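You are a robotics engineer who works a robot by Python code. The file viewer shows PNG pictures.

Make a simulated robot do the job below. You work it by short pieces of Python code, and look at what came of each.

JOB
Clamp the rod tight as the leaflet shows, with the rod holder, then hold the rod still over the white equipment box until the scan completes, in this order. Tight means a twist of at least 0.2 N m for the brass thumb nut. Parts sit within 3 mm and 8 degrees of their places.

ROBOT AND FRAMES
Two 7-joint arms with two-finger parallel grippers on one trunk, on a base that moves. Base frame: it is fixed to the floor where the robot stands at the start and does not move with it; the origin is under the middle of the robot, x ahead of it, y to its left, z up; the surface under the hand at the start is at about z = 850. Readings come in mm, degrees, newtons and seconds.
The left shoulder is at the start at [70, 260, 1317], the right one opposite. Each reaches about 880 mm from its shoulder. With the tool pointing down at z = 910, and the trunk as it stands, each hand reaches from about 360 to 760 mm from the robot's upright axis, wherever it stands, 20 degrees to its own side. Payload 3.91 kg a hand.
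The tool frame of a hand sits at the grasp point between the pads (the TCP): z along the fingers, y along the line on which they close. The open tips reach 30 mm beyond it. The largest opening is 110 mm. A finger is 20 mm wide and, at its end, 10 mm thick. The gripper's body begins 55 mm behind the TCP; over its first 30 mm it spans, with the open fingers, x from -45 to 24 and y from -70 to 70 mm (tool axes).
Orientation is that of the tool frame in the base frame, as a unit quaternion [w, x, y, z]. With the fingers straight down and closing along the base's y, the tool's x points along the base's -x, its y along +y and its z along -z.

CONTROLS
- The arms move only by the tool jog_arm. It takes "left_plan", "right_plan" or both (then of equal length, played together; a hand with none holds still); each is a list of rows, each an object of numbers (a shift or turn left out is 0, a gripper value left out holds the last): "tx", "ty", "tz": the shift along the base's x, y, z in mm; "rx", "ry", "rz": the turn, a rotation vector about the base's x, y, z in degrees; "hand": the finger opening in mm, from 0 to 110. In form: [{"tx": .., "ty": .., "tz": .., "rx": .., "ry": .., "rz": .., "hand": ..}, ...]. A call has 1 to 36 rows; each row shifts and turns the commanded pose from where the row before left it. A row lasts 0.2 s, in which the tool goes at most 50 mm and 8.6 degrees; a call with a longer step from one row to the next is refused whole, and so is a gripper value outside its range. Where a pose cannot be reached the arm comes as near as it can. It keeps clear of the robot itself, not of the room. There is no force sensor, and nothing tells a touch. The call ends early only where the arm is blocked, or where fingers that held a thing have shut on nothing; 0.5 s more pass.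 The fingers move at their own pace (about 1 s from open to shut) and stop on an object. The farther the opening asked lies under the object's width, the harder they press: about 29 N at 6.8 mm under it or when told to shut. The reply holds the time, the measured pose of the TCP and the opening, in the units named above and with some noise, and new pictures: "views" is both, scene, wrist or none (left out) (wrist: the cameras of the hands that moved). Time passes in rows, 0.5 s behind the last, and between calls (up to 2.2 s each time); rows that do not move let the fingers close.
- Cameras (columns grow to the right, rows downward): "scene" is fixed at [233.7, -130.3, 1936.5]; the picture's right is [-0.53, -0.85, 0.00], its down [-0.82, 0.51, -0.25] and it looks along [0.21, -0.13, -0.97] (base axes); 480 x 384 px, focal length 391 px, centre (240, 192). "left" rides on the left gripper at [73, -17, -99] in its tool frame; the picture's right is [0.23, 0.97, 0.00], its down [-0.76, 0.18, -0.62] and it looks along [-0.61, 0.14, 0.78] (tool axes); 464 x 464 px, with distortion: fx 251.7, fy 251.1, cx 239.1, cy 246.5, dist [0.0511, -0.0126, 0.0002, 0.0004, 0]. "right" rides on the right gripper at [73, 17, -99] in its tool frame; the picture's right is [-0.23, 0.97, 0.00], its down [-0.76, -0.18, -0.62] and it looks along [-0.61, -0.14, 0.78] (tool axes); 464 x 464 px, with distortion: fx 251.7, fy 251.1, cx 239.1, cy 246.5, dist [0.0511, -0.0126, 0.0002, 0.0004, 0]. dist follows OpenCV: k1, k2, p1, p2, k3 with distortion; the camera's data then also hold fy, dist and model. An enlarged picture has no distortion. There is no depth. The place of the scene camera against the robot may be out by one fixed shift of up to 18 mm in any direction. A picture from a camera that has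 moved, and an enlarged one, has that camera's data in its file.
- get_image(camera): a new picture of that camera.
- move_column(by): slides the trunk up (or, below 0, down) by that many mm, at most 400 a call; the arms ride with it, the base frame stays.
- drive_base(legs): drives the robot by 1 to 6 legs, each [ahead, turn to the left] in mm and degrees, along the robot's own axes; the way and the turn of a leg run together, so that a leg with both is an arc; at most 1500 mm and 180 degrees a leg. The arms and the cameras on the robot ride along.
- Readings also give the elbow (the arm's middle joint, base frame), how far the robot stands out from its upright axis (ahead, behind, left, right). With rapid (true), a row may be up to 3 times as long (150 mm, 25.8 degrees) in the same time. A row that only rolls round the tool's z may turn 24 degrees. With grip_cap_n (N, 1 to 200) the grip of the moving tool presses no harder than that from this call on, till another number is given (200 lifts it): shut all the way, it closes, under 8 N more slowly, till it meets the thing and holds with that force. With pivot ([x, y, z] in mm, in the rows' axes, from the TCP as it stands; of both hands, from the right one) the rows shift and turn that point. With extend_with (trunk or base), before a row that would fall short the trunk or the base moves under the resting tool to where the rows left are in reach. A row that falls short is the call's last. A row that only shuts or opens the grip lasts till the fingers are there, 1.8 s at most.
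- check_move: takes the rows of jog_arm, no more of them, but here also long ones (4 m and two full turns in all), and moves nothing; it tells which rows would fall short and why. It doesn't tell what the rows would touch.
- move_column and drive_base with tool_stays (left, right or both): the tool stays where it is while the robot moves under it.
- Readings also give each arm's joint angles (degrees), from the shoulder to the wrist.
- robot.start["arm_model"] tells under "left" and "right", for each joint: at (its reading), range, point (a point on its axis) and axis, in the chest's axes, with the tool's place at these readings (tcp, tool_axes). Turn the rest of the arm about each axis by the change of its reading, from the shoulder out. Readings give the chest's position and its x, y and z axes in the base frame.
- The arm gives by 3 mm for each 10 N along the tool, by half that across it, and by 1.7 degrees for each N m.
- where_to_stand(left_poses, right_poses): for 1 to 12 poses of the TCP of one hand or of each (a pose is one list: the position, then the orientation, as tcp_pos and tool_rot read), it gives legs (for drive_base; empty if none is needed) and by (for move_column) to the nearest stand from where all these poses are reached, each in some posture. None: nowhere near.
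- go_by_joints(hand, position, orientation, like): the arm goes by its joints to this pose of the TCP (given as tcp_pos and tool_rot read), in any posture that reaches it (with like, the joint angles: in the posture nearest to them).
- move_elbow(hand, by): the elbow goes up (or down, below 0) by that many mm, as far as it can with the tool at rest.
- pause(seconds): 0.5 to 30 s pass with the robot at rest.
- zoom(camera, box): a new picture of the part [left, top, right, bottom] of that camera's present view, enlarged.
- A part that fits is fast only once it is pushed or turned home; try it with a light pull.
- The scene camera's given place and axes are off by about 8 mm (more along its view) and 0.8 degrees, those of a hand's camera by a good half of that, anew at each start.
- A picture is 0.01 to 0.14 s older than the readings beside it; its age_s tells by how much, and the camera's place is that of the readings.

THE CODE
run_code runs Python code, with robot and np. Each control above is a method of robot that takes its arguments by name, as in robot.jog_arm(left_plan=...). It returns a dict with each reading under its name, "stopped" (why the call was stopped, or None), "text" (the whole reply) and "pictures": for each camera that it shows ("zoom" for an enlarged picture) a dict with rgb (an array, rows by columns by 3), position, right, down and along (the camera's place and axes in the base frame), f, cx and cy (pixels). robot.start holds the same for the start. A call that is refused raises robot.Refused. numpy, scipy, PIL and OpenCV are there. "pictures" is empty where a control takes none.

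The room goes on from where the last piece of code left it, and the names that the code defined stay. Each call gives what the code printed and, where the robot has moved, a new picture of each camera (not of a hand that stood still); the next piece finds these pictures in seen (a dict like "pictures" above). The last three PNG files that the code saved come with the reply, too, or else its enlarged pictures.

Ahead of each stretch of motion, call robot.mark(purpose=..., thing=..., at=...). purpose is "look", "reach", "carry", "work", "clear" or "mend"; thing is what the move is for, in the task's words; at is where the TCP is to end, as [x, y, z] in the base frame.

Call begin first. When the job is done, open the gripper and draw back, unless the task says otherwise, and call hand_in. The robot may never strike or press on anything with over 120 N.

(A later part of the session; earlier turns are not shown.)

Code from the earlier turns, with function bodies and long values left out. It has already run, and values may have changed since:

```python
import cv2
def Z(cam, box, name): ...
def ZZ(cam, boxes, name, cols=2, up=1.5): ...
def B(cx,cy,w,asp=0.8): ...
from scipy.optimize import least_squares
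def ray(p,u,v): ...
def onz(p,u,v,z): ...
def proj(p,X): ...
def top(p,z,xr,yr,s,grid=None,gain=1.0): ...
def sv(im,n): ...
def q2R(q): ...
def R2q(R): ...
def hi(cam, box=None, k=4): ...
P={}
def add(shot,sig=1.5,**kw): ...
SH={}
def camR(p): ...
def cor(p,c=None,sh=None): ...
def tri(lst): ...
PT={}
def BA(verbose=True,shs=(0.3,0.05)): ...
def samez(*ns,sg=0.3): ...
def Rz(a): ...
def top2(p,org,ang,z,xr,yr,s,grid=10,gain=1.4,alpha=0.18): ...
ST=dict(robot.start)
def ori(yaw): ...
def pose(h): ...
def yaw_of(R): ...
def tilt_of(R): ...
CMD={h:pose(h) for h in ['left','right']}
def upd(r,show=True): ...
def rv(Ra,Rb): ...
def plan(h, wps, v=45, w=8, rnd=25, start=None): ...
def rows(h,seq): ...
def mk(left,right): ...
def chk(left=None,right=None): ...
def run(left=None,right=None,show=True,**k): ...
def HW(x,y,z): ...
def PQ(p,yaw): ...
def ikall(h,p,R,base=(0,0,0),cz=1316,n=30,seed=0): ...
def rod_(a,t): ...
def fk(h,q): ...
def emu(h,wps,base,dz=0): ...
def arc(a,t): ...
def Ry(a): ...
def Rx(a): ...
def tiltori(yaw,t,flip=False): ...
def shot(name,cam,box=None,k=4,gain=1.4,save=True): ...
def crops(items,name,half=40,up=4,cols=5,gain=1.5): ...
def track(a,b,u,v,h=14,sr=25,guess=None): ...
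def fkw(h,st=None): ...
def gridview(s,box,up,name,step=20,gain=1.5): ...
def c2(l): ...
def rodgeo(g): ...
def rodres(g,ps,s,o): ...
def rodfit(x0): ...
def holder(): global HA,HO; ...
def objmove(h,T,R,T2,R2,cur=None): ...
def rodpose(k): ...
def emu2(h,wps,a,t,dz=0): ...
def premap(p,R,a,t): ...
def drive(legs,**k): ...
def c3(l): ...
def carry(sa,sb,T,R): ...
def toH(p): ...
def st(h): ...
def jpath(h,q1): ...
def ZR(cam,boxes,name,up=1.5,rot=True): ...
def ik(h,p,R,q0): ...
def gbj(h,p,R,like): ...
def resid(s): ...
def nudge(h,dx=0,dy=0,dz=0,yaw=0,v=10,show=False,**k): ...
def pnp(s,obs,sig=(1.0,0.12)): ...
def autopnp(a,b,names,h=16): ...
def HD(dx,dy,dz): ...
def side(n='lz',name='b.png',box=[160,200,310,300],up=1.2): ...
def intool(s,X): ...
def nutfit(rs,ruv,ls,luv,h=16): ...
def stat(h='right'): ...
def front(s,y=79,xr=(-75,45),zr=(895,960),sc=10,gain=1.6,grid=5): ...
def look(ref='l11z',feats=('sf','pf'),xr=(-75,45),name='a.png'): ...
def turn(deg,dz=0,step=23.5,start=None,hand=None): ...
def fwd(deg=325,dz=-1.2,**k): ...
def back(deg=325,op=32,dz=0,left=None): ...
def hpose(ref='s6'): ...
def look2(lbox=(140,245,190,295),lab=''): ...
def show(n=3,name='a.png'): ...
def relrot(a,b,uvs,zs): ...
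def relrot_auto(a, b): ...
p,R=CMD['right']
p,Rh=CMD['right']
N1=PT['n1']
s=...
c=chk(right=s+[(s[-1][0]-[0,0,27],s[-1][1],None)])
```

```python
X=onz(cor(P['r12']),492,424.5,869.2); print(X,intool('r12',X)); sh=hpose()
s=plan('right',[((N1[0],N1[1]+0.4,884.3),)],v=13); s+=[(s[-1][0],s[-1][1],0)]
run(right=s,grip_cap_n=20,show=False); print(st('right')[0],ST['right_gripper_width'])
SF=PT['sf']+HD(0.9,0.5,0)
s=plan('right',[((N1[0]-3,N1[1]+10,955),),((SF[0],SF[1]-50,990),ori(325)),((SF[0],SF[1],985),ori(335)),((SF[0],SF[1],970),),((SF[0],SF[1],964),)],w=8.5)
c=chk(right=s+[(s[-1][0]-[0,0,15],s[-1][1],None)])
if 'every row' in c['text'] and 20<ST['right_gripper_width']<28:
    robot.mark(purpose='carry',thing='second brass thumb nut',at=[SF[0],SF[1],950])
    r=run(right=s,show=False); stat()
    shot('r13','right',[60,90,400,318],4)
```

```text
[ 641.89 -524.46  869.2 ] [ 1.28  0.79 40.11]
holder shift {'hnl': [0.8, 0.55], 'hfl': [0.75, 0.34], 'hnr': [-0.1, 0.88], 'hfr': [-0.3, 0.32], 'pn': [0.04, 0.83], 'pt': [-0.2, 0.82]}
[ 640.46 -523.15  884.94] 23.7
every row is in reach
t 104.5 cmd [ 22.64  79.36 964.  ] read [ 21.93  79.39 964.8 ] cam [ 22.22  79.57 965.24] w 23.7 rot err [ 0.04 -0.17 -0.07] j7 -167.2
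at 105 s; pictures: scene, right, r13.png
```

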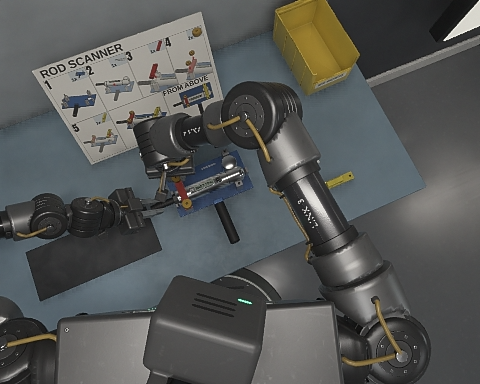

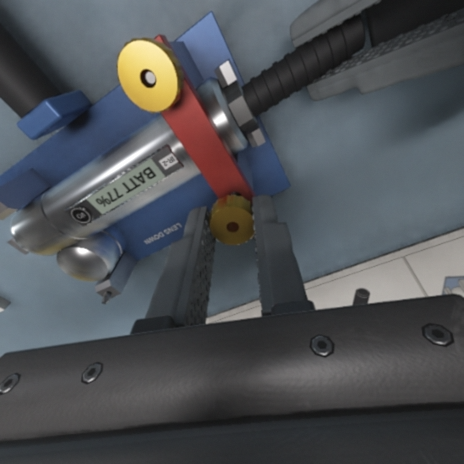

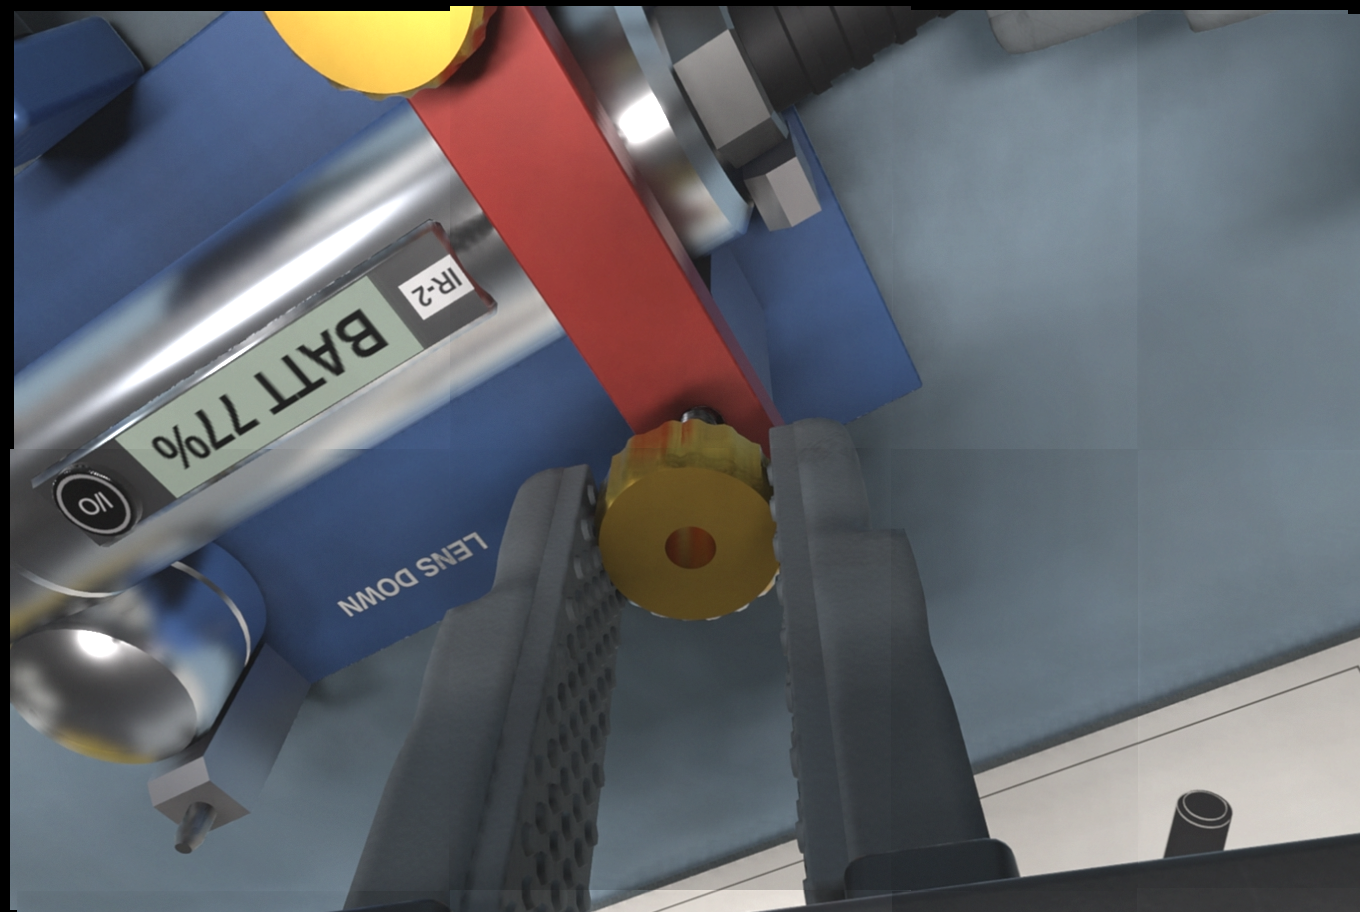

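```python
pnp('r13',dict(hfl=(921,385),pf=(184,848),D3=(367,275),D4=(424,347),D2=(115,436),IR=(436,287)),sig=(1.5,0.25))
q=cor('r13'); T0=st('right')[0]
q0=cor(P['r13']); X0=onz(q0,690.5,547.5,T0[2]-16.6); print(intool('r13',X0))
d=np.linalg.norm(X0-q0['position']); o,dr=ray(q,690.5,547.5); X=o+d*dr
off=toH(X)-toH(PT['sf']); print('nut top - stud top',off,'hand err',toH(T0)-toH(CMD['right'][0]))
print(proj(q,np.array([[*PT['sf'][:2],z] for z in (914.5,920,927,X[2])])))
```

```text
pnp [-0.28  2.18  0.91  0.69 -0.16 -0.08] res 2.7738776033016848
[-0.35 -0.56 16.6 ]
nut top - stud top [ 1.16 -0.96 21.62] hand err [-0.42  0.21  1.24]
[[696.49 420.64]
 [695.91 436.94]
 [695.12 459.05]
 [692.32 538.05]]
at 105 s; pictures: none, as the robot has not moved
```

```python
shot('r14','right',[0,0,340,336],4)
for n in ['hnl','hfl','pf','sn','pn','D3','D4','D2']: print(n,proj(cor(P['r14']),PT[n]+HD(0.7,0.5,0)))
```

```text
hnl [843.71  72.64]
hfl [1159.73  742.75]
pf [ 426.17 1204.94]
sn [609.25 325.8 ]
pn [-52.13 864.06]
D3 [607.66 637.52]
D4 [664.11 712.62]
D2 [356.53 802.21]
at 105 s; pictures: r14.png
```

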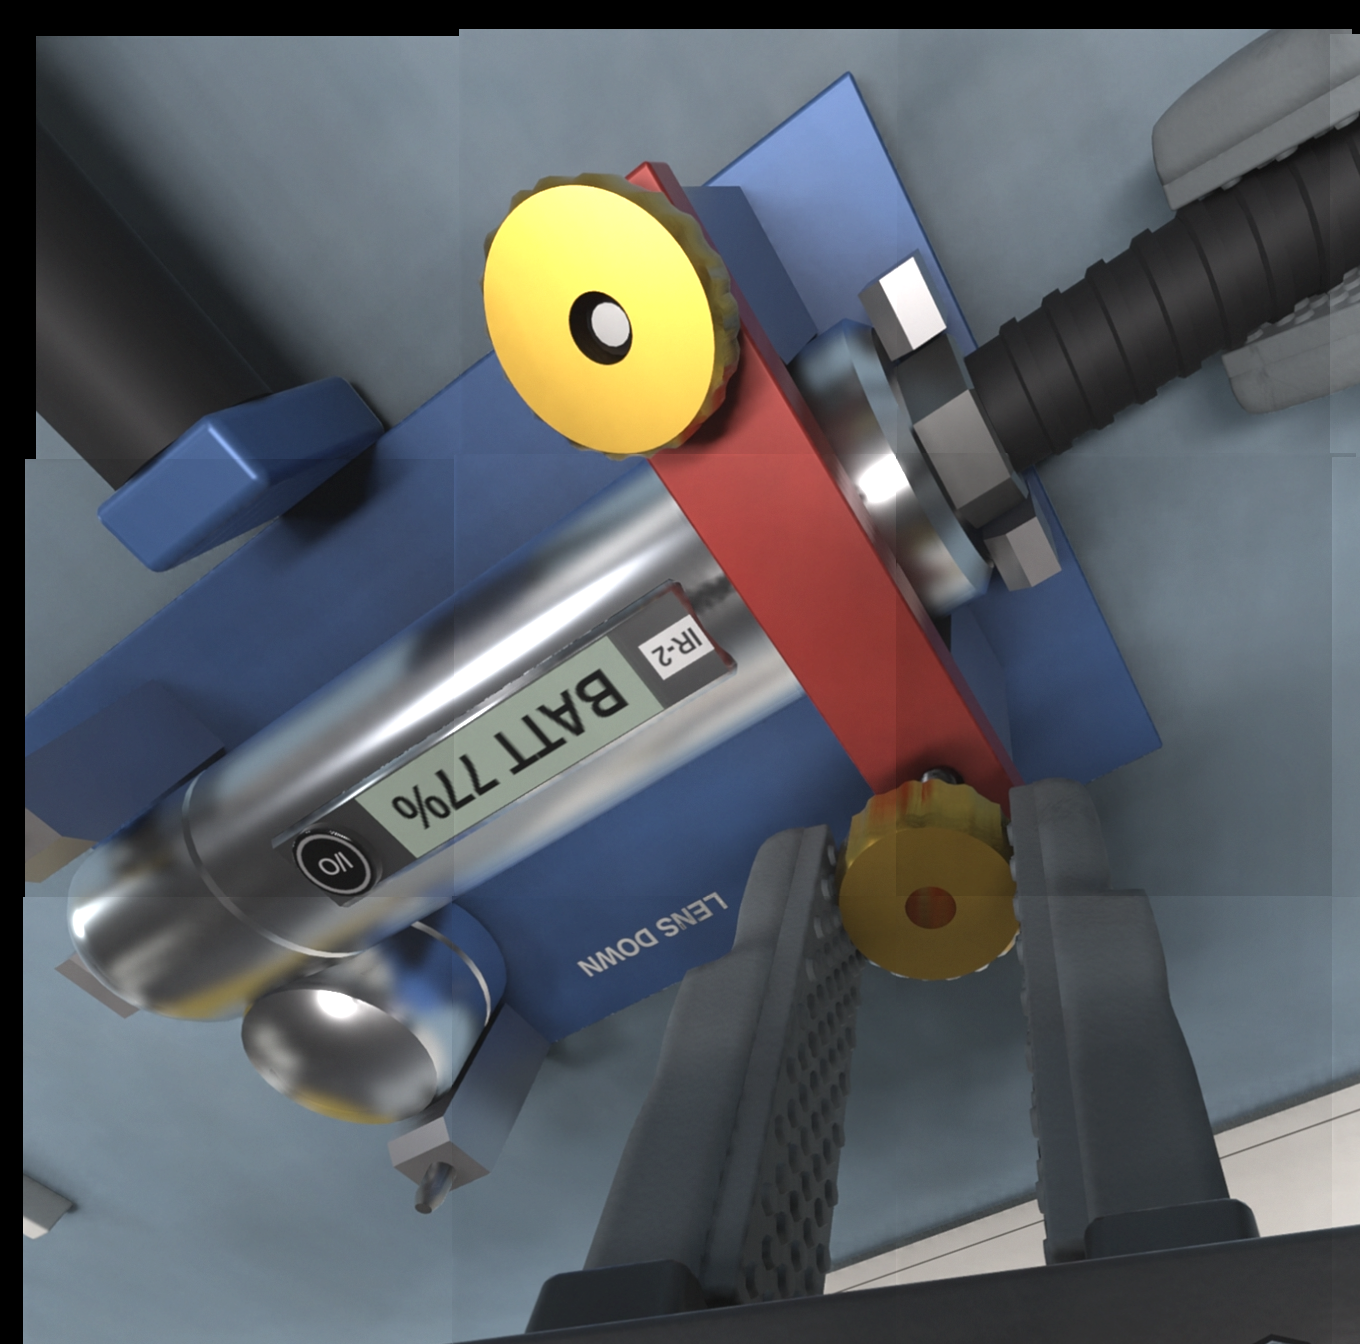

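```python
pnp('r14',dict(hnl=(849,73),hfl=(1161,745),pf=(424,1208),sn=(610.5,324.5)),sig=(1.5,0.25))
q=cor('r14'); o,dr=ray(q,930.5,907.5); X=o+d*dr
off=toH(X)-toH(PT['sf']); he=toH(T0)-toH(CMD['right'][0]); print('nut top - stud top',off,'hand err',he)
if np.abs(off[:2]).max()<2:
    p,Rh=CMD['right']; c=-(off-0.5*he); p=p+HD(c[0],c[1],0)
    run(right=[(p-[0,0,z],Rh,None) for z in (1.5,3,4.5,6,8,10,11.5,13)],show=False); stat(); hpose()
    look2((245,250,295,300),'on'); shot('r15','right',[0,0,340,336],4,save=False); 
    SH['r15']=SH['r14']; autopnp('r14','r15',['hnl','hfl','pf','sn'],h=20)
    u,v,c=track('r14','r15',930.5,907.5,h=60,sr=20); print(u,v,c)
    o,dr=ray(cor('r15'),u,v); print(toH(o+d*dr)-toH(PT['sf'])); show(1)
```

```text
pnp [-1.04 -0.3   0.56  0.16  0.03 -0.14] res 2.052988292928262
nut top - stud top [ 0.02 -0.68 21.02] hand err [-0.42  0.21  1.24]
t 106.5 cmd [ 22.4   80.15 951.  ] read [ 23.44  80.21 950.9 ] cam [ 22.81  80.52 950.77] w 23.7 rot err [-0.11 -0.17 -0.06] j7 -167.6
holder shift {'hnl': [0.65, 1.16], 'hnr': [-0.19, 1.06], 'pn': [-0.0, 0.9], 'pt': [-0.23, 0.86]}
['hnl', 'hfl', 'pf', 'sn']
pnp [-1.73 -0.1  -0.29  0.03  0.06 -0.  ] res 0.5427796712784811
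930.5740302056074 907.628628924489 0.88895166
[ 0.23 -0.23  7.52]
at 106 s; pictures: scene, right, a.png
```

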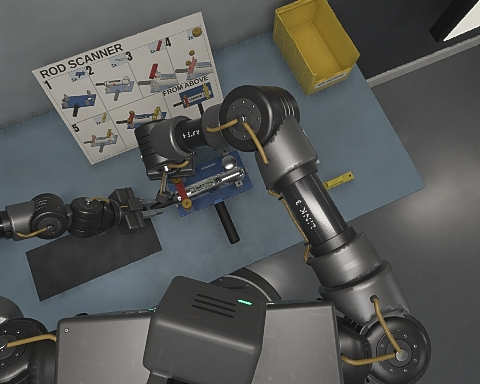

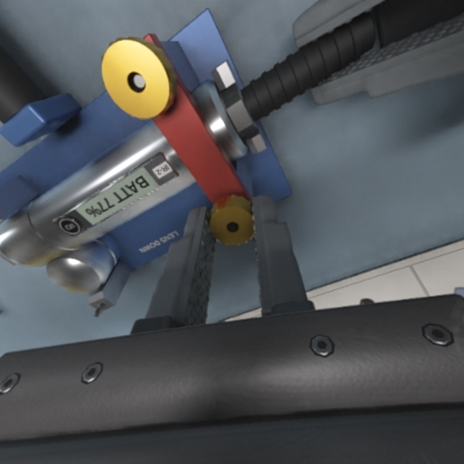

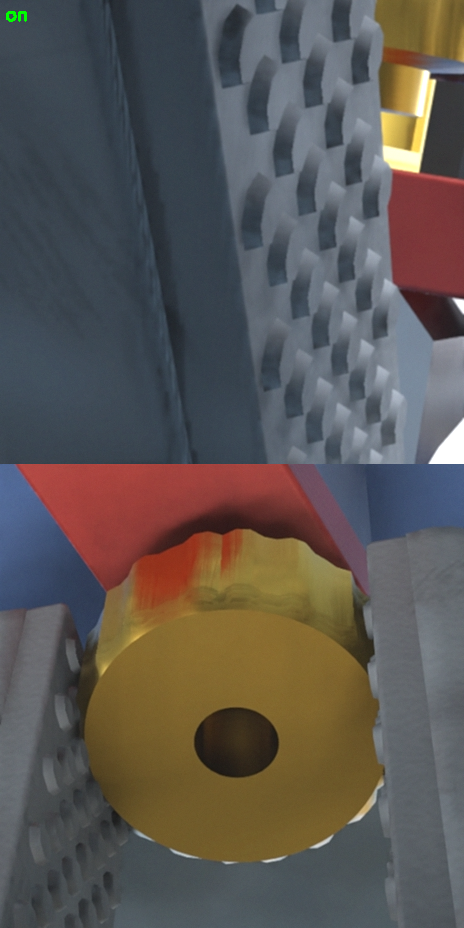

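```python
LB=(228,250,278,300)
robot.mark(purpose='work',thing='second brass thumb nut',at=list(CMD['right'][0]-[0,0,5]))
p,R=CMD['right']
run(right=[(p-[0,0,1],R,None)]+turn(-332,-0.9,start=(p-[0,0,1],R),step=23.8),show=False); stat(); look2(LB,'1')
back(329,dz=-0.8); look2(LB,'1 open')
fwd(329,-0.9); stat(); look2(LB,'2'); hpose(); show(3)
```

```text
t 109.9 cmd [ 22.4   80.15 949.1 ] read [ 23.18  79.87 950.5 ] cam [ 22.19  80.81 948.96] w 23.7 rot err [ 0.12 -0.06 -0.22] j7 149.6
t 117.6 cmd [ 22.4   80.15 947.4 ] read [ 22.98  79.84 946.  ] cam [ 22.89  80.98 947.18] w 24.9 rot err [-0.09  0.03  0.12] j7 150.1
holder shift {'hnr': [-0.03, 1.24], 'pt': [0.28, 0.99]}
at 118 s; pictures: scene, right, a.png
```

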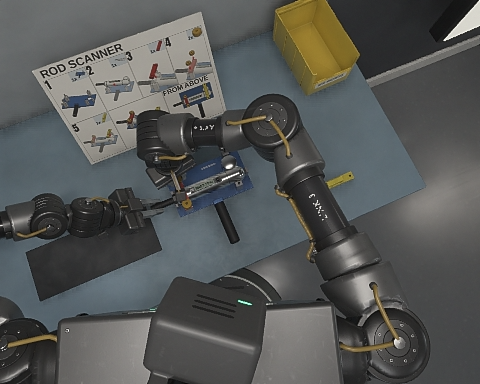

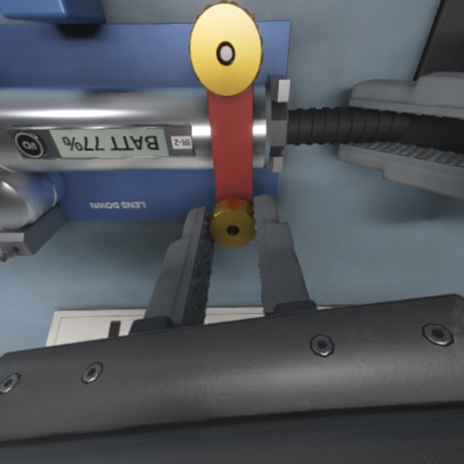

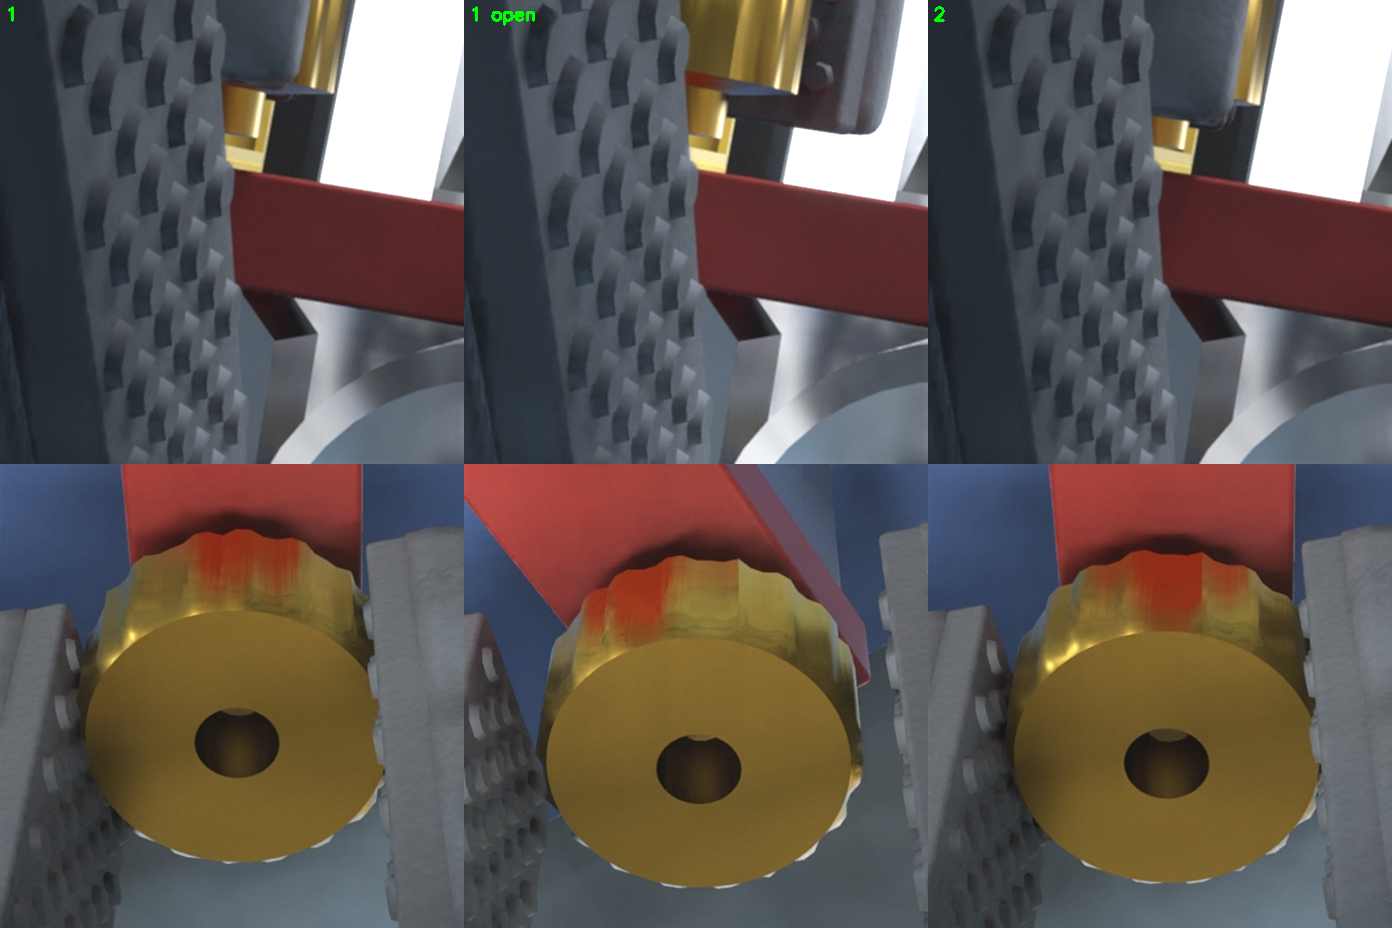

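```python
back(329); fwd(329,-0.9); stat(); look2(LB,'3')
back(329,dz=0.4); look2(LB,'3 open'); fwd(329,-0.9); stat(); look2(LB,'4'); hpose(); show(3)
```

```text
t 125.0 cmd [ 22.4   80.15 946.5 ] read [ 23.41  80.4  944.8 ] cam [ 22.66  79.42 946.07] w 24.9 rot err [-0.05 -0.04 -0.19] j7 149.3
t 133.0 cmd [ 22.4   80.15 946.  ] read [ 20.35  79.88 944.5 ] cam [ 21.25  78.93 943.7 ] w 23.7 rot err [-0.12  0.02 -0.39] j7 147.8
holder shift {'hnl': [0.75, 0.7], 'hnr': [-0.03, 1.23], 'pt': [0.32, 0.96]}
at 133 s; pictures: scene, a.png
```

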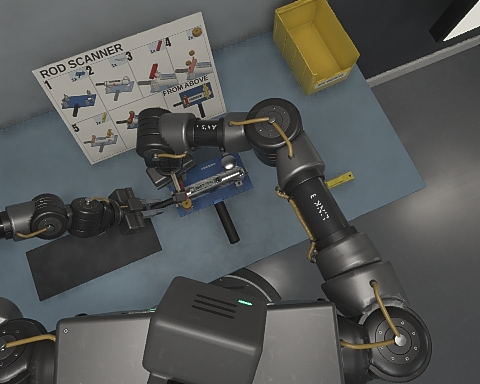

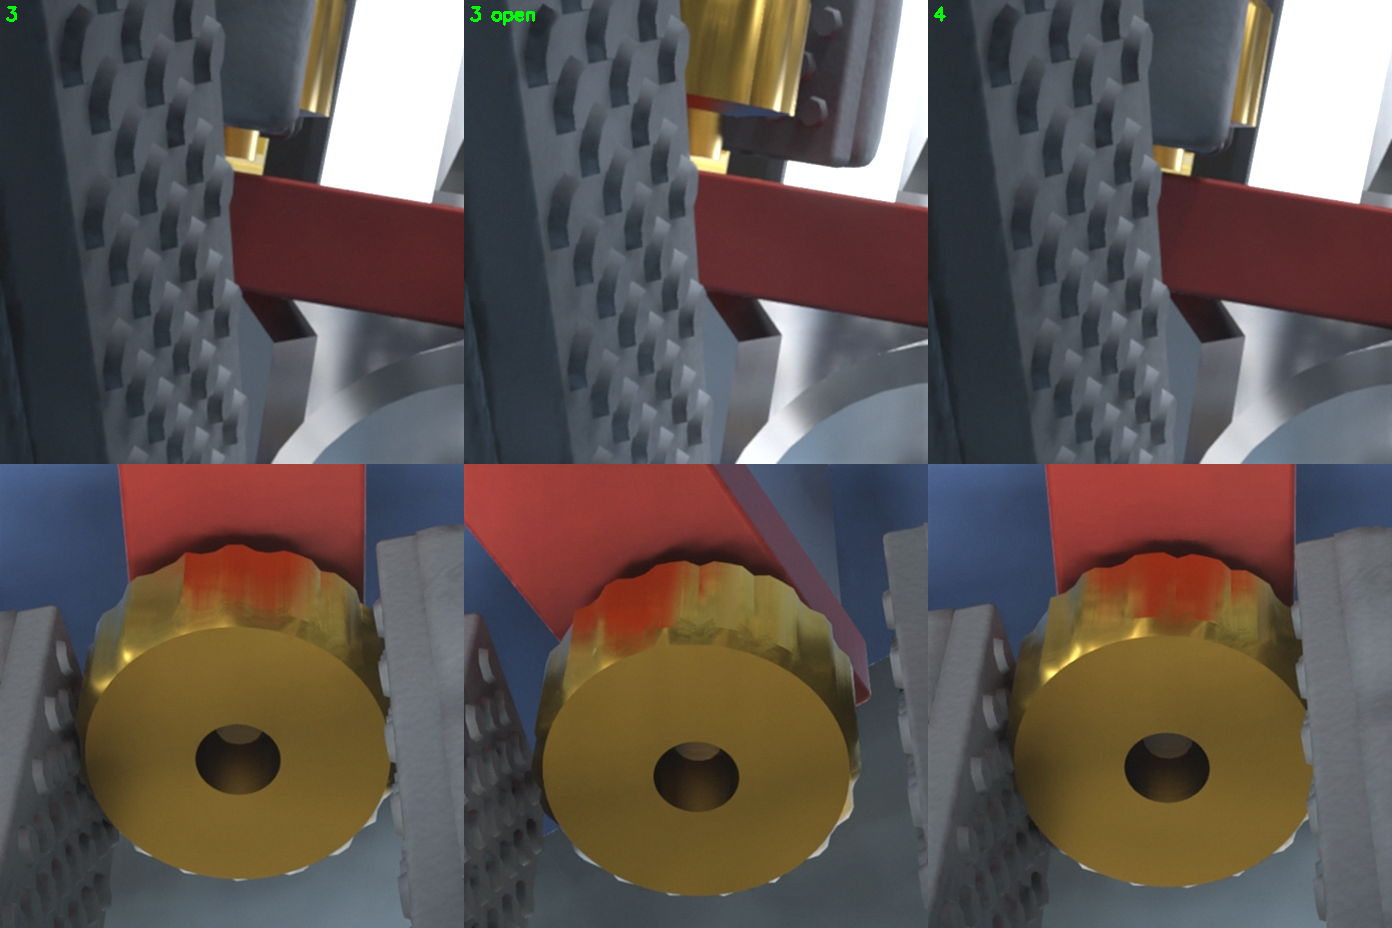

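```python
back(285,dz=0.6)
fwd(160,-0.4,grip_cap_n=200); stat(); look2(LB,'160'); hpose()
run(right=turn(-30,-0.1,step=10),show=False); stat(); stat('left'); look2(LB,'190'); hpose(); show(2)
```

```text
t 139.0 cmd [ 22.4   80.15 946.2 ] read [ 23.55  79.41 944.6 ] cam [ 23.66  79.56 943.15] w 23.2 rot err [-0.03  0.17  0.36] j7 23.7
holder shift {'hnl': [0.89, 0.82], 'hnr': [-0.03, 1.22], 'pt': [0.29, 0.98]}
t 140.1 cmd [ 22.4   80.15 946.1 ] read [ 22.6   79.69 942.3 ] cam [ 22.71  80.31 943.19] w 24.8 rot err [0.01 0.22 0.23] j7 54.9
t 140.1 cmd [-13.8 172.  894. ] read [-13.3  171.36 894.9 ] cam [-13.63 170.57 894.  ] w 17.8 rot err [-0.09  0.1   0.18] j7 56.8
holder shift {'hnl': [0.89, 0.81], 'hnr': [-0.05, 1.23], 'pt': [0.29, 0.98]}
at 140 s; pictures: scene, right, a.png
```

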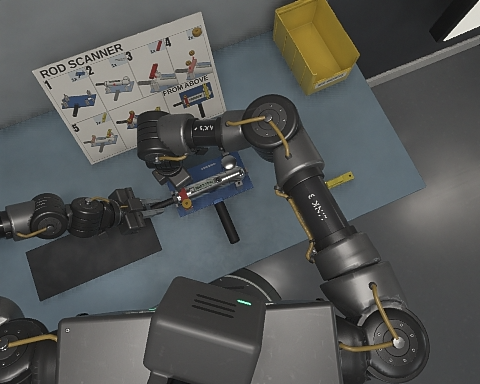

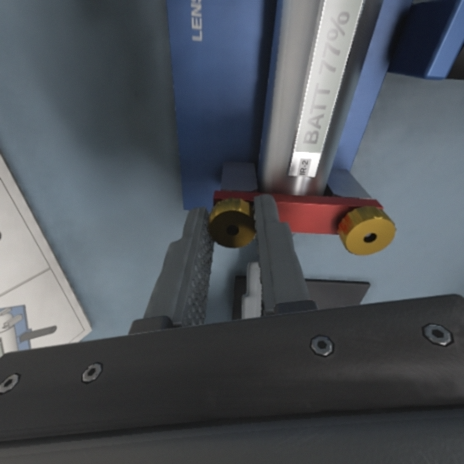

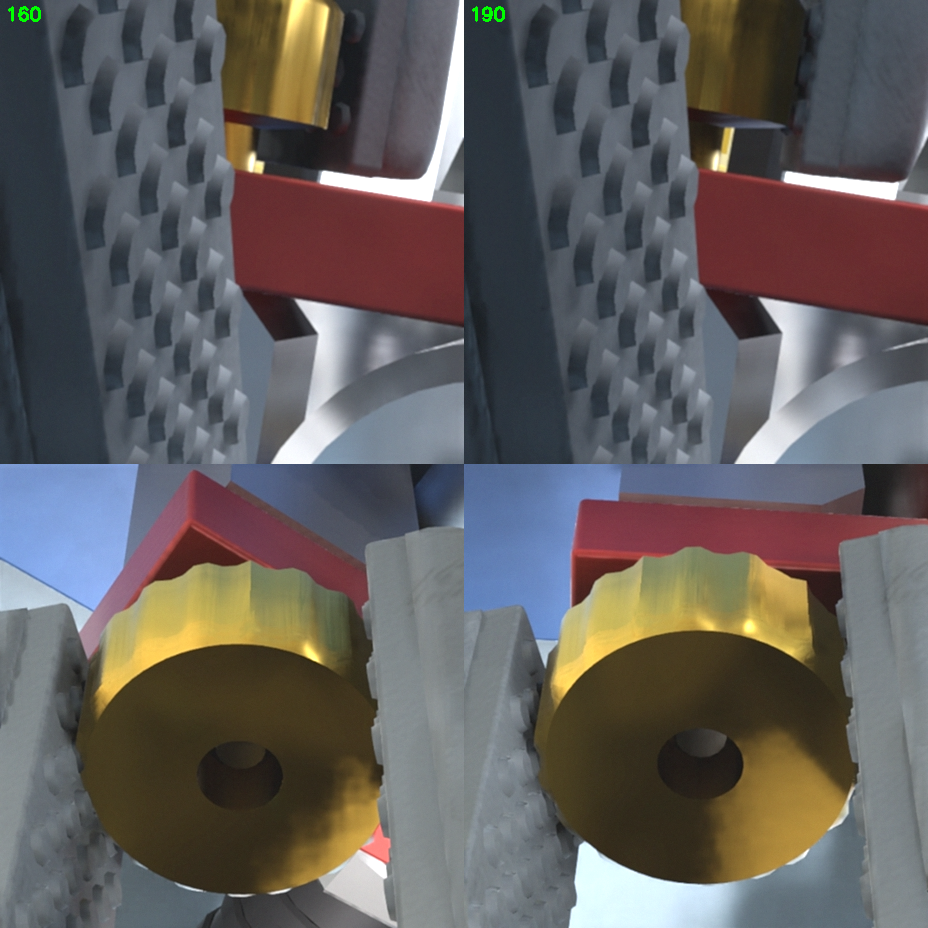

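```python
run(right=turn(-27,0.3,step=9),show=False); stat(); stat('left'); look2(LB,'217'); hpose()
shot('ra','right',save=False)
p,R=CMD['right']; robot.mark(purpose='clear',thing='second brass thumb nut',at=list(p+[0,0,45]))
run(right=[(p,R,36)],show=False); stat()
shot('rb','right',save=False); relrot_auto('ra','rb'); look2(LB,lab='open'); hpose(); show(3)
```

```text
t 141.1 cmd [ 22.4   80.15 946.4 ] read [ 23.    79.74 942.2 ] cam [ 21.38  80.93 942.7 ] w 23.9 rot err [0.12 0.19 0.59] j7 80.6
t 141.1 cmd [-13.8 172.  894. ] read [-13.41 171.44 895.  ] cam [-13.61 170.59 894.03] w 17.8 rot err [-0.06  0.11  0.19] j7 56.9
holder shift {'hnl': [0.89, 0.81], 'hnr': [-0.05, 1.22], 'pt': [0.31, 0.96]}
t 141.9 cmd [ 22.4   80.15 946.4 ] read [ 23.37  80.7  942.7 ] cam [ 23.88  80.58 943.3 ] w 36.0 rot err [ 0.15  0.24 -0.05] j7 81.1
10 pts; cam shift [-0.45  0.34 -0.35] turn [ 0.06 -0.05 -0.79] res 1.9346585276637143
holder shift {'hnl': [0.89, 0.81], 'hnr': [-0.05, 1.22], 'pt': [0.31, 0.96]}
at 142 s; pictures: scene, right, a.png
```

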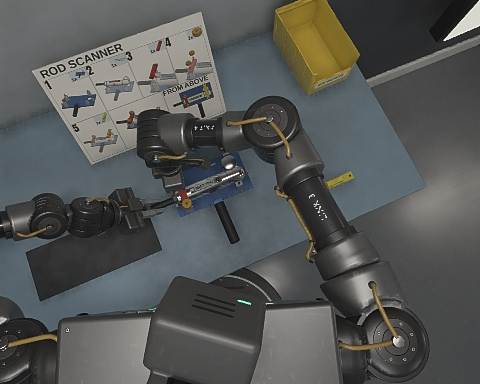

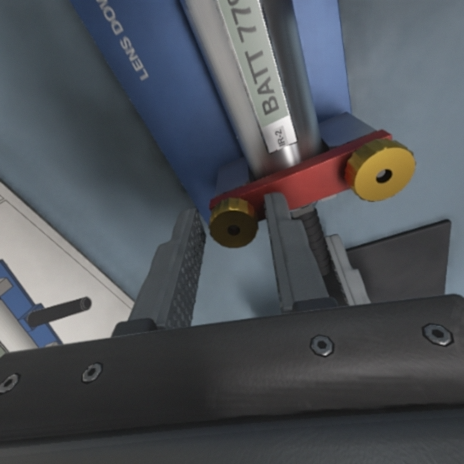

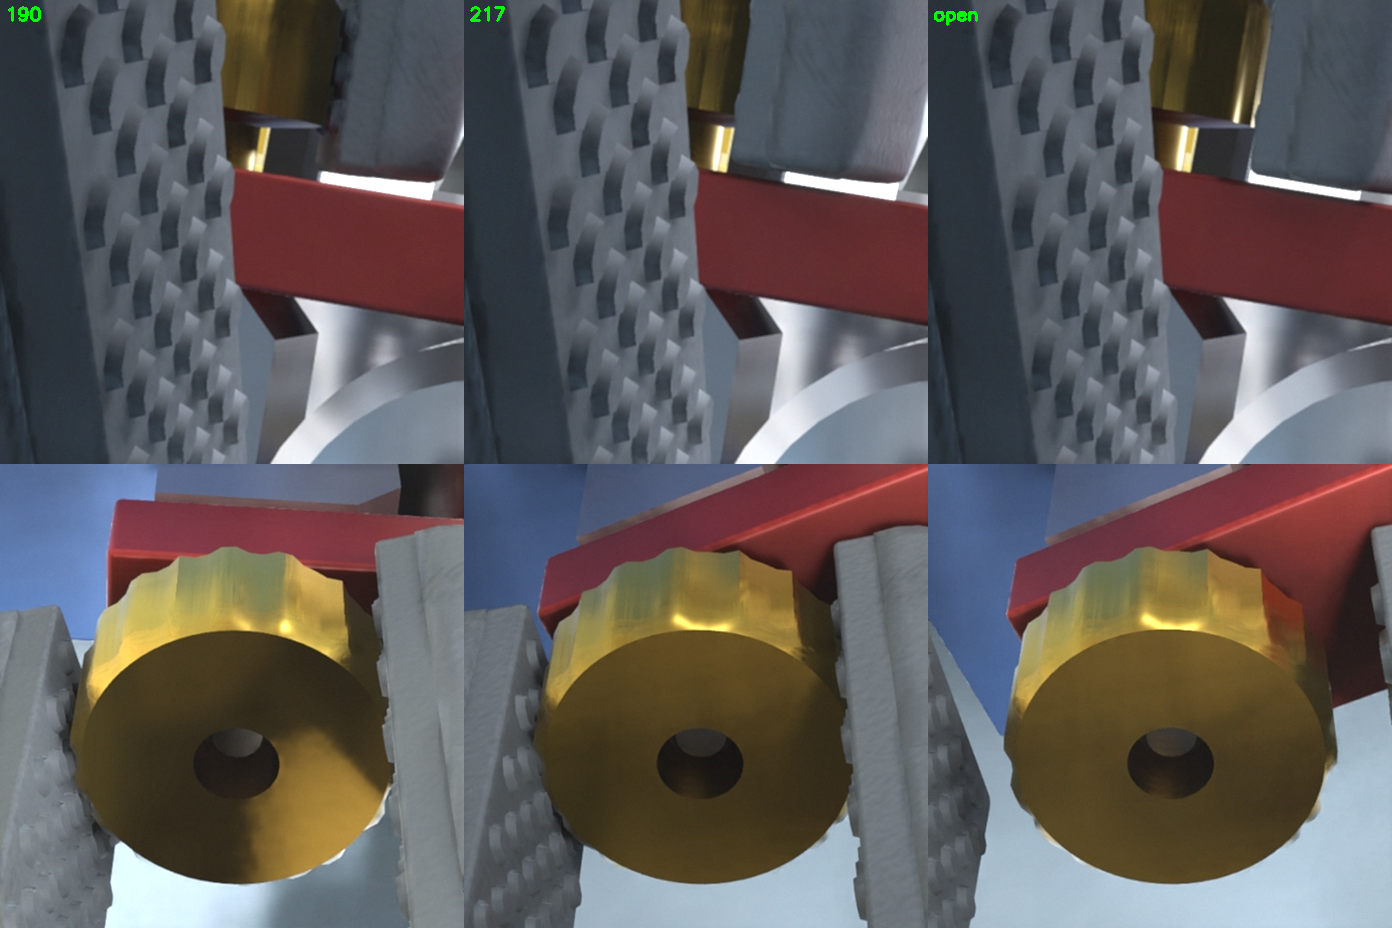

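```python
p,Rh=CMD['right']; p=p+HD(0.3,0.2,-3.0); CMD['right']=(p,Rh)
YC=(PT['yl']+PT['yr'])/2; d_=PT['yl']-PT['yr']; YA=np.degrees(np.arctan2(d_[1],d_[0])); print(YC,YA,yaw_of(Rh))
s=plan('right',[(p+[0,0,40],),((YC[0]+10,YC[1]+25,965),ori(YA)),((YC[0],YC[1],945),),((YC[0],YC[1],920),)],w=8.5)
pl,Rl=CMD['left']
sl=[(pl,Rl,50),(pl,Rl,50)]+plan('left',[(HW(-14,215,945),Rl),((530,300,1000),tiltori(-150,45)),((420,520,1030),tiltori(-205,48))],w=8.3)
c=chk(right=s+[(s[-1][0]-[0,0,31],s[-1][1],None)],left=sl+[(sl[-1][0]+[30,60,0],tiltori(-265,48),None)])
```

```text
[ 362.45 -545.63  860.52] 81.99752813049713 71.0
every row is in reach
at 142 s; pictures: scene
```

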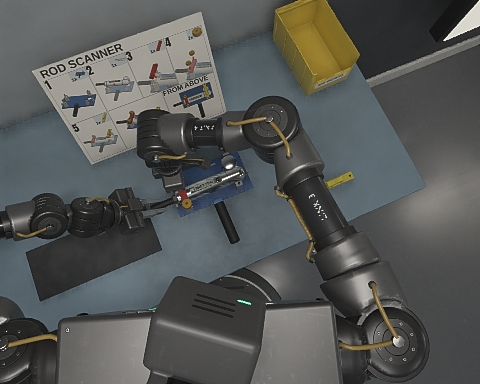

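```python
robot.mark(purpose='reach',thing='yellow bar (left hand lets go and draws back)',at=[YC[0],YC[1],889.5])
run(right=s,left=sl); print(st('right')[0])
shot('r16','right',[112,40,340,320],4)
def pano(s,az,el=(-45,12),sc=16,gain=1.5):
    q=cor(P[s]); A,E=np.meshgrid(np.radians(np.arange(az[1],az[0],-1/sc)),np.radians(np.arange(el[1],el[0],-1/sc)))
    D=np.stack([np.cos(E)*np.cos(A),np.cos(E)*np.sin(A),np.sin(E)],-1); uv=proj(q,q['position']+D*1000).astype(np.float32)
    im=np.clip(cv2.remap(q['rgb'],uv[...,0],uv[...,1],cv2.INTER_CUBIC)*gain,0,255).astype(np.uint8)
    stp=10 if az[1]-az[0]>40 else 2
    for a in range(int(np.ceil(az[0]/stp))*stp,int(az[1]),stp): c=int((az[1]-a)*sc); cv2.line(im,(c,0),(c,12),(0,255,0),1); cv2.putText(im,str(a),(c+2,22),0,0.45,(0,255,0),1)
    for e in range(int(np.ceil(el[0]/stp))*stp,int(el[1]),stp): r=int((el[1]-e)*sc); cv2.line(im,(0,r),(12,r),(0,255,0),1); cv2.putText(im,str(e),(14,r+4),0,0.45,(0,255,0),1)
    print('camera at',q['position']); return im
shot('l13','left',save=False); sv(pano('l13',(115,215)),'a.png')
```

```text
t 146.9 stopped None chest [136.3, -27.6, 1318.7] base [136.4, -31.9, -28.0]
  left [ 420.7  520.7 1030.1] yaw 155.2 tilt [20.35, 43.6] w 50.0 err [0.7 0.7 0.1] [0.15, 0.06, 0.04] q [-12.0, 112.0, -56.0, 118.0, -66.0, 10.0, -75.0]
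  right [ 362.  -545.3  920.2] yaw 81.8 tilt [-0.08, 0.09] w 36.0 err [-0.45  0.33  0.2 ] [-0.08, 0.09, -0.19] q [91.0, 48.0, -123.0, 110.0, -60.0, -10.0, 40.0]
[ 362.07 -546.2   918.8 ]
camera at [ 533.17  484.58 1044.76]
at 147 s; pictures: scene, right, left, r16.png, a.png
```

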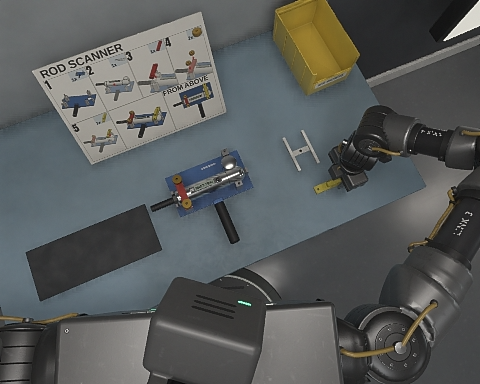

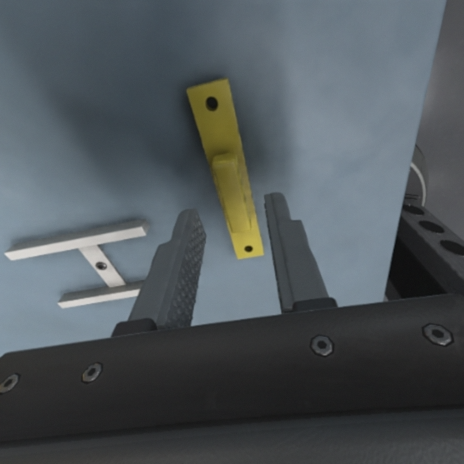

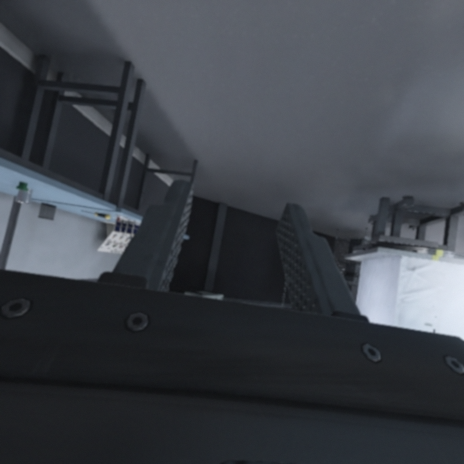

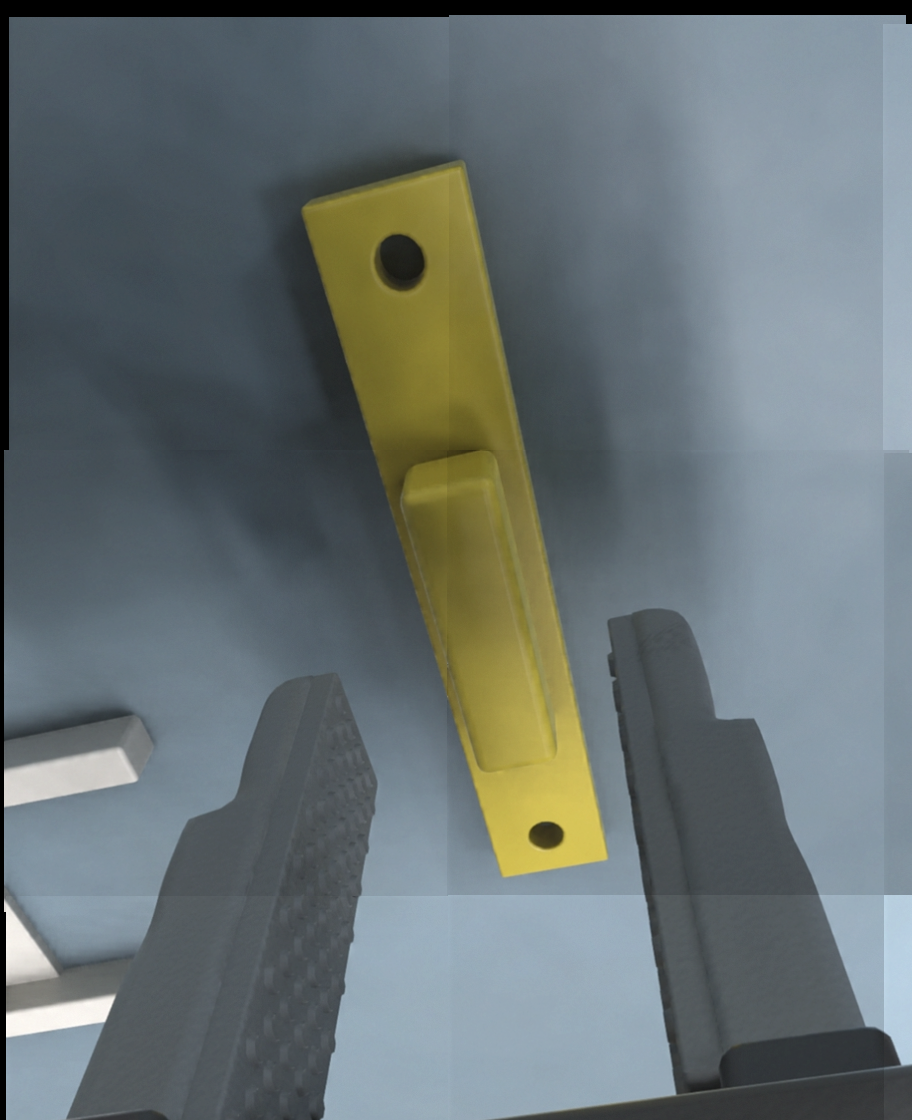

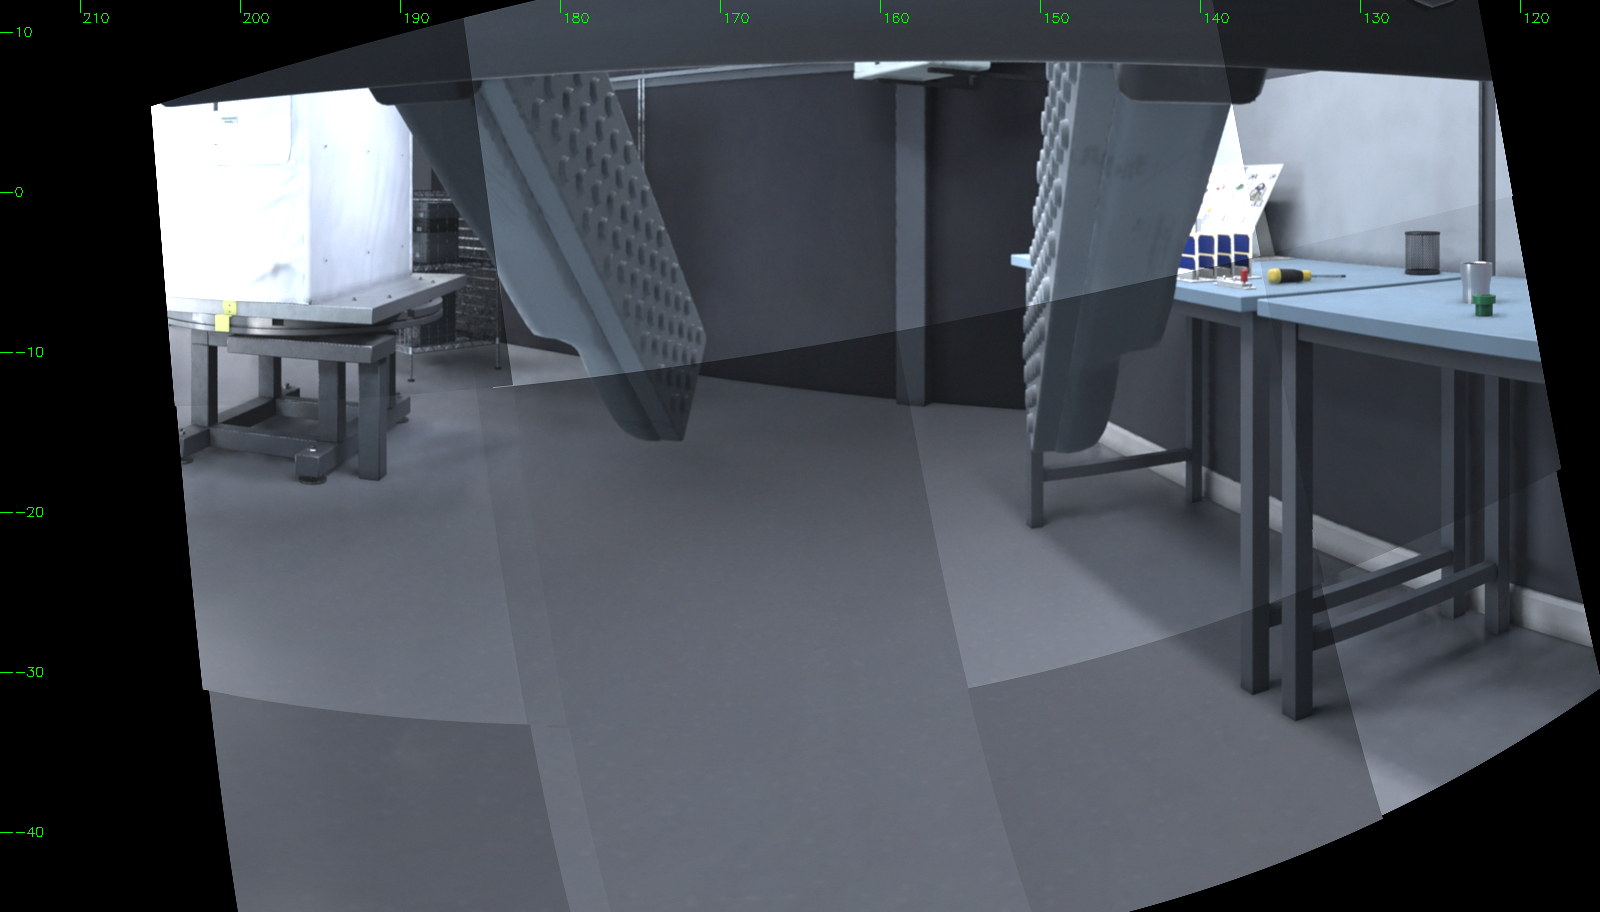

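```python
q=cor(P['r16']); a=onz(q,400,263,860.5); b=onz(q,546.5,835.5,860.5); print(a,b,np.linalg.norm(a-b),intool('r16',a),intool('r16',b))
sh=hpose()
s=plan('right',[((YC[0],YC[1],890),)],v=13); s+=[(s[-1][0],s[-1][1],0)]
run(right=s,show=False); print(st('right')[0],ST['right_gripper_width'])
shot('r17','right',[112,40,340,320],4,save=False)
PC=(PT['pn']+PT['pf'])/2+HD(0.15,0.9,0); d_=PT['pf']-PT['pn']; PA=np.degrees(np.arctan2(d_[1],d_[0]))-0.24; print(PC,PA)
s=plan('right',[((YC[0]+3,YC[1]+5,955),),((PC[0]-15,PC[1]-25,985),ori(180+PA-5)),((PC[0],PC[1],975),ori(180+PA)),((PC[0],PC[1],965),),((PC[0],PC[1],959),)],w=8.5)
c=chk(right=s+[(s[-1][0]-[0,0,30],s[-1][1],None)])
if 'every row' in c['text'] and 8<ST['right_gripper_width']<18:
    robot.mark(purpose='carry',thing='yellow bar',at=[PC[0],PC[1],940])
    r=run(right=s,show=False); stat()
    shot('r18','right',[0,0,452,336],4); shot('s9','scene',[190,130,270,215],6,save=False); gridview('s9',[0,0,480,510],2,'a.png')
```

```text
[ 355.22 -596.49  860.5 ] [ 369.38 -496.18  860.5 ] 101.30207690954326 [50.75 -0.72 58.3 ] [-50.55  -0.44  58.29]
holder shift {'hnl': [0.88, 0.82], 'hfl': [0.86, 0.51], 'hnr': [-0.04, 1.23], 'hfr': [0.06, 0.44], 'pn': [0.17, 0.93], 'pt': [0.31, 0.93]}
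[ 361.81 -546.17  888.53] 13.0
[ 539.12 -311.99  915.54] -8.102562516015274
every row is in reach
t 152.1 cmd [  3.4 -70.  959. ] read [  3.2  -70.95 958.9 ] cam [  3.02 -70.97 958.33] w 13.0 rot err [-0.03 -0.38 -0.28] j7 -20.3
at 152 s; pictures: scene, right, r18.png, a.png
```

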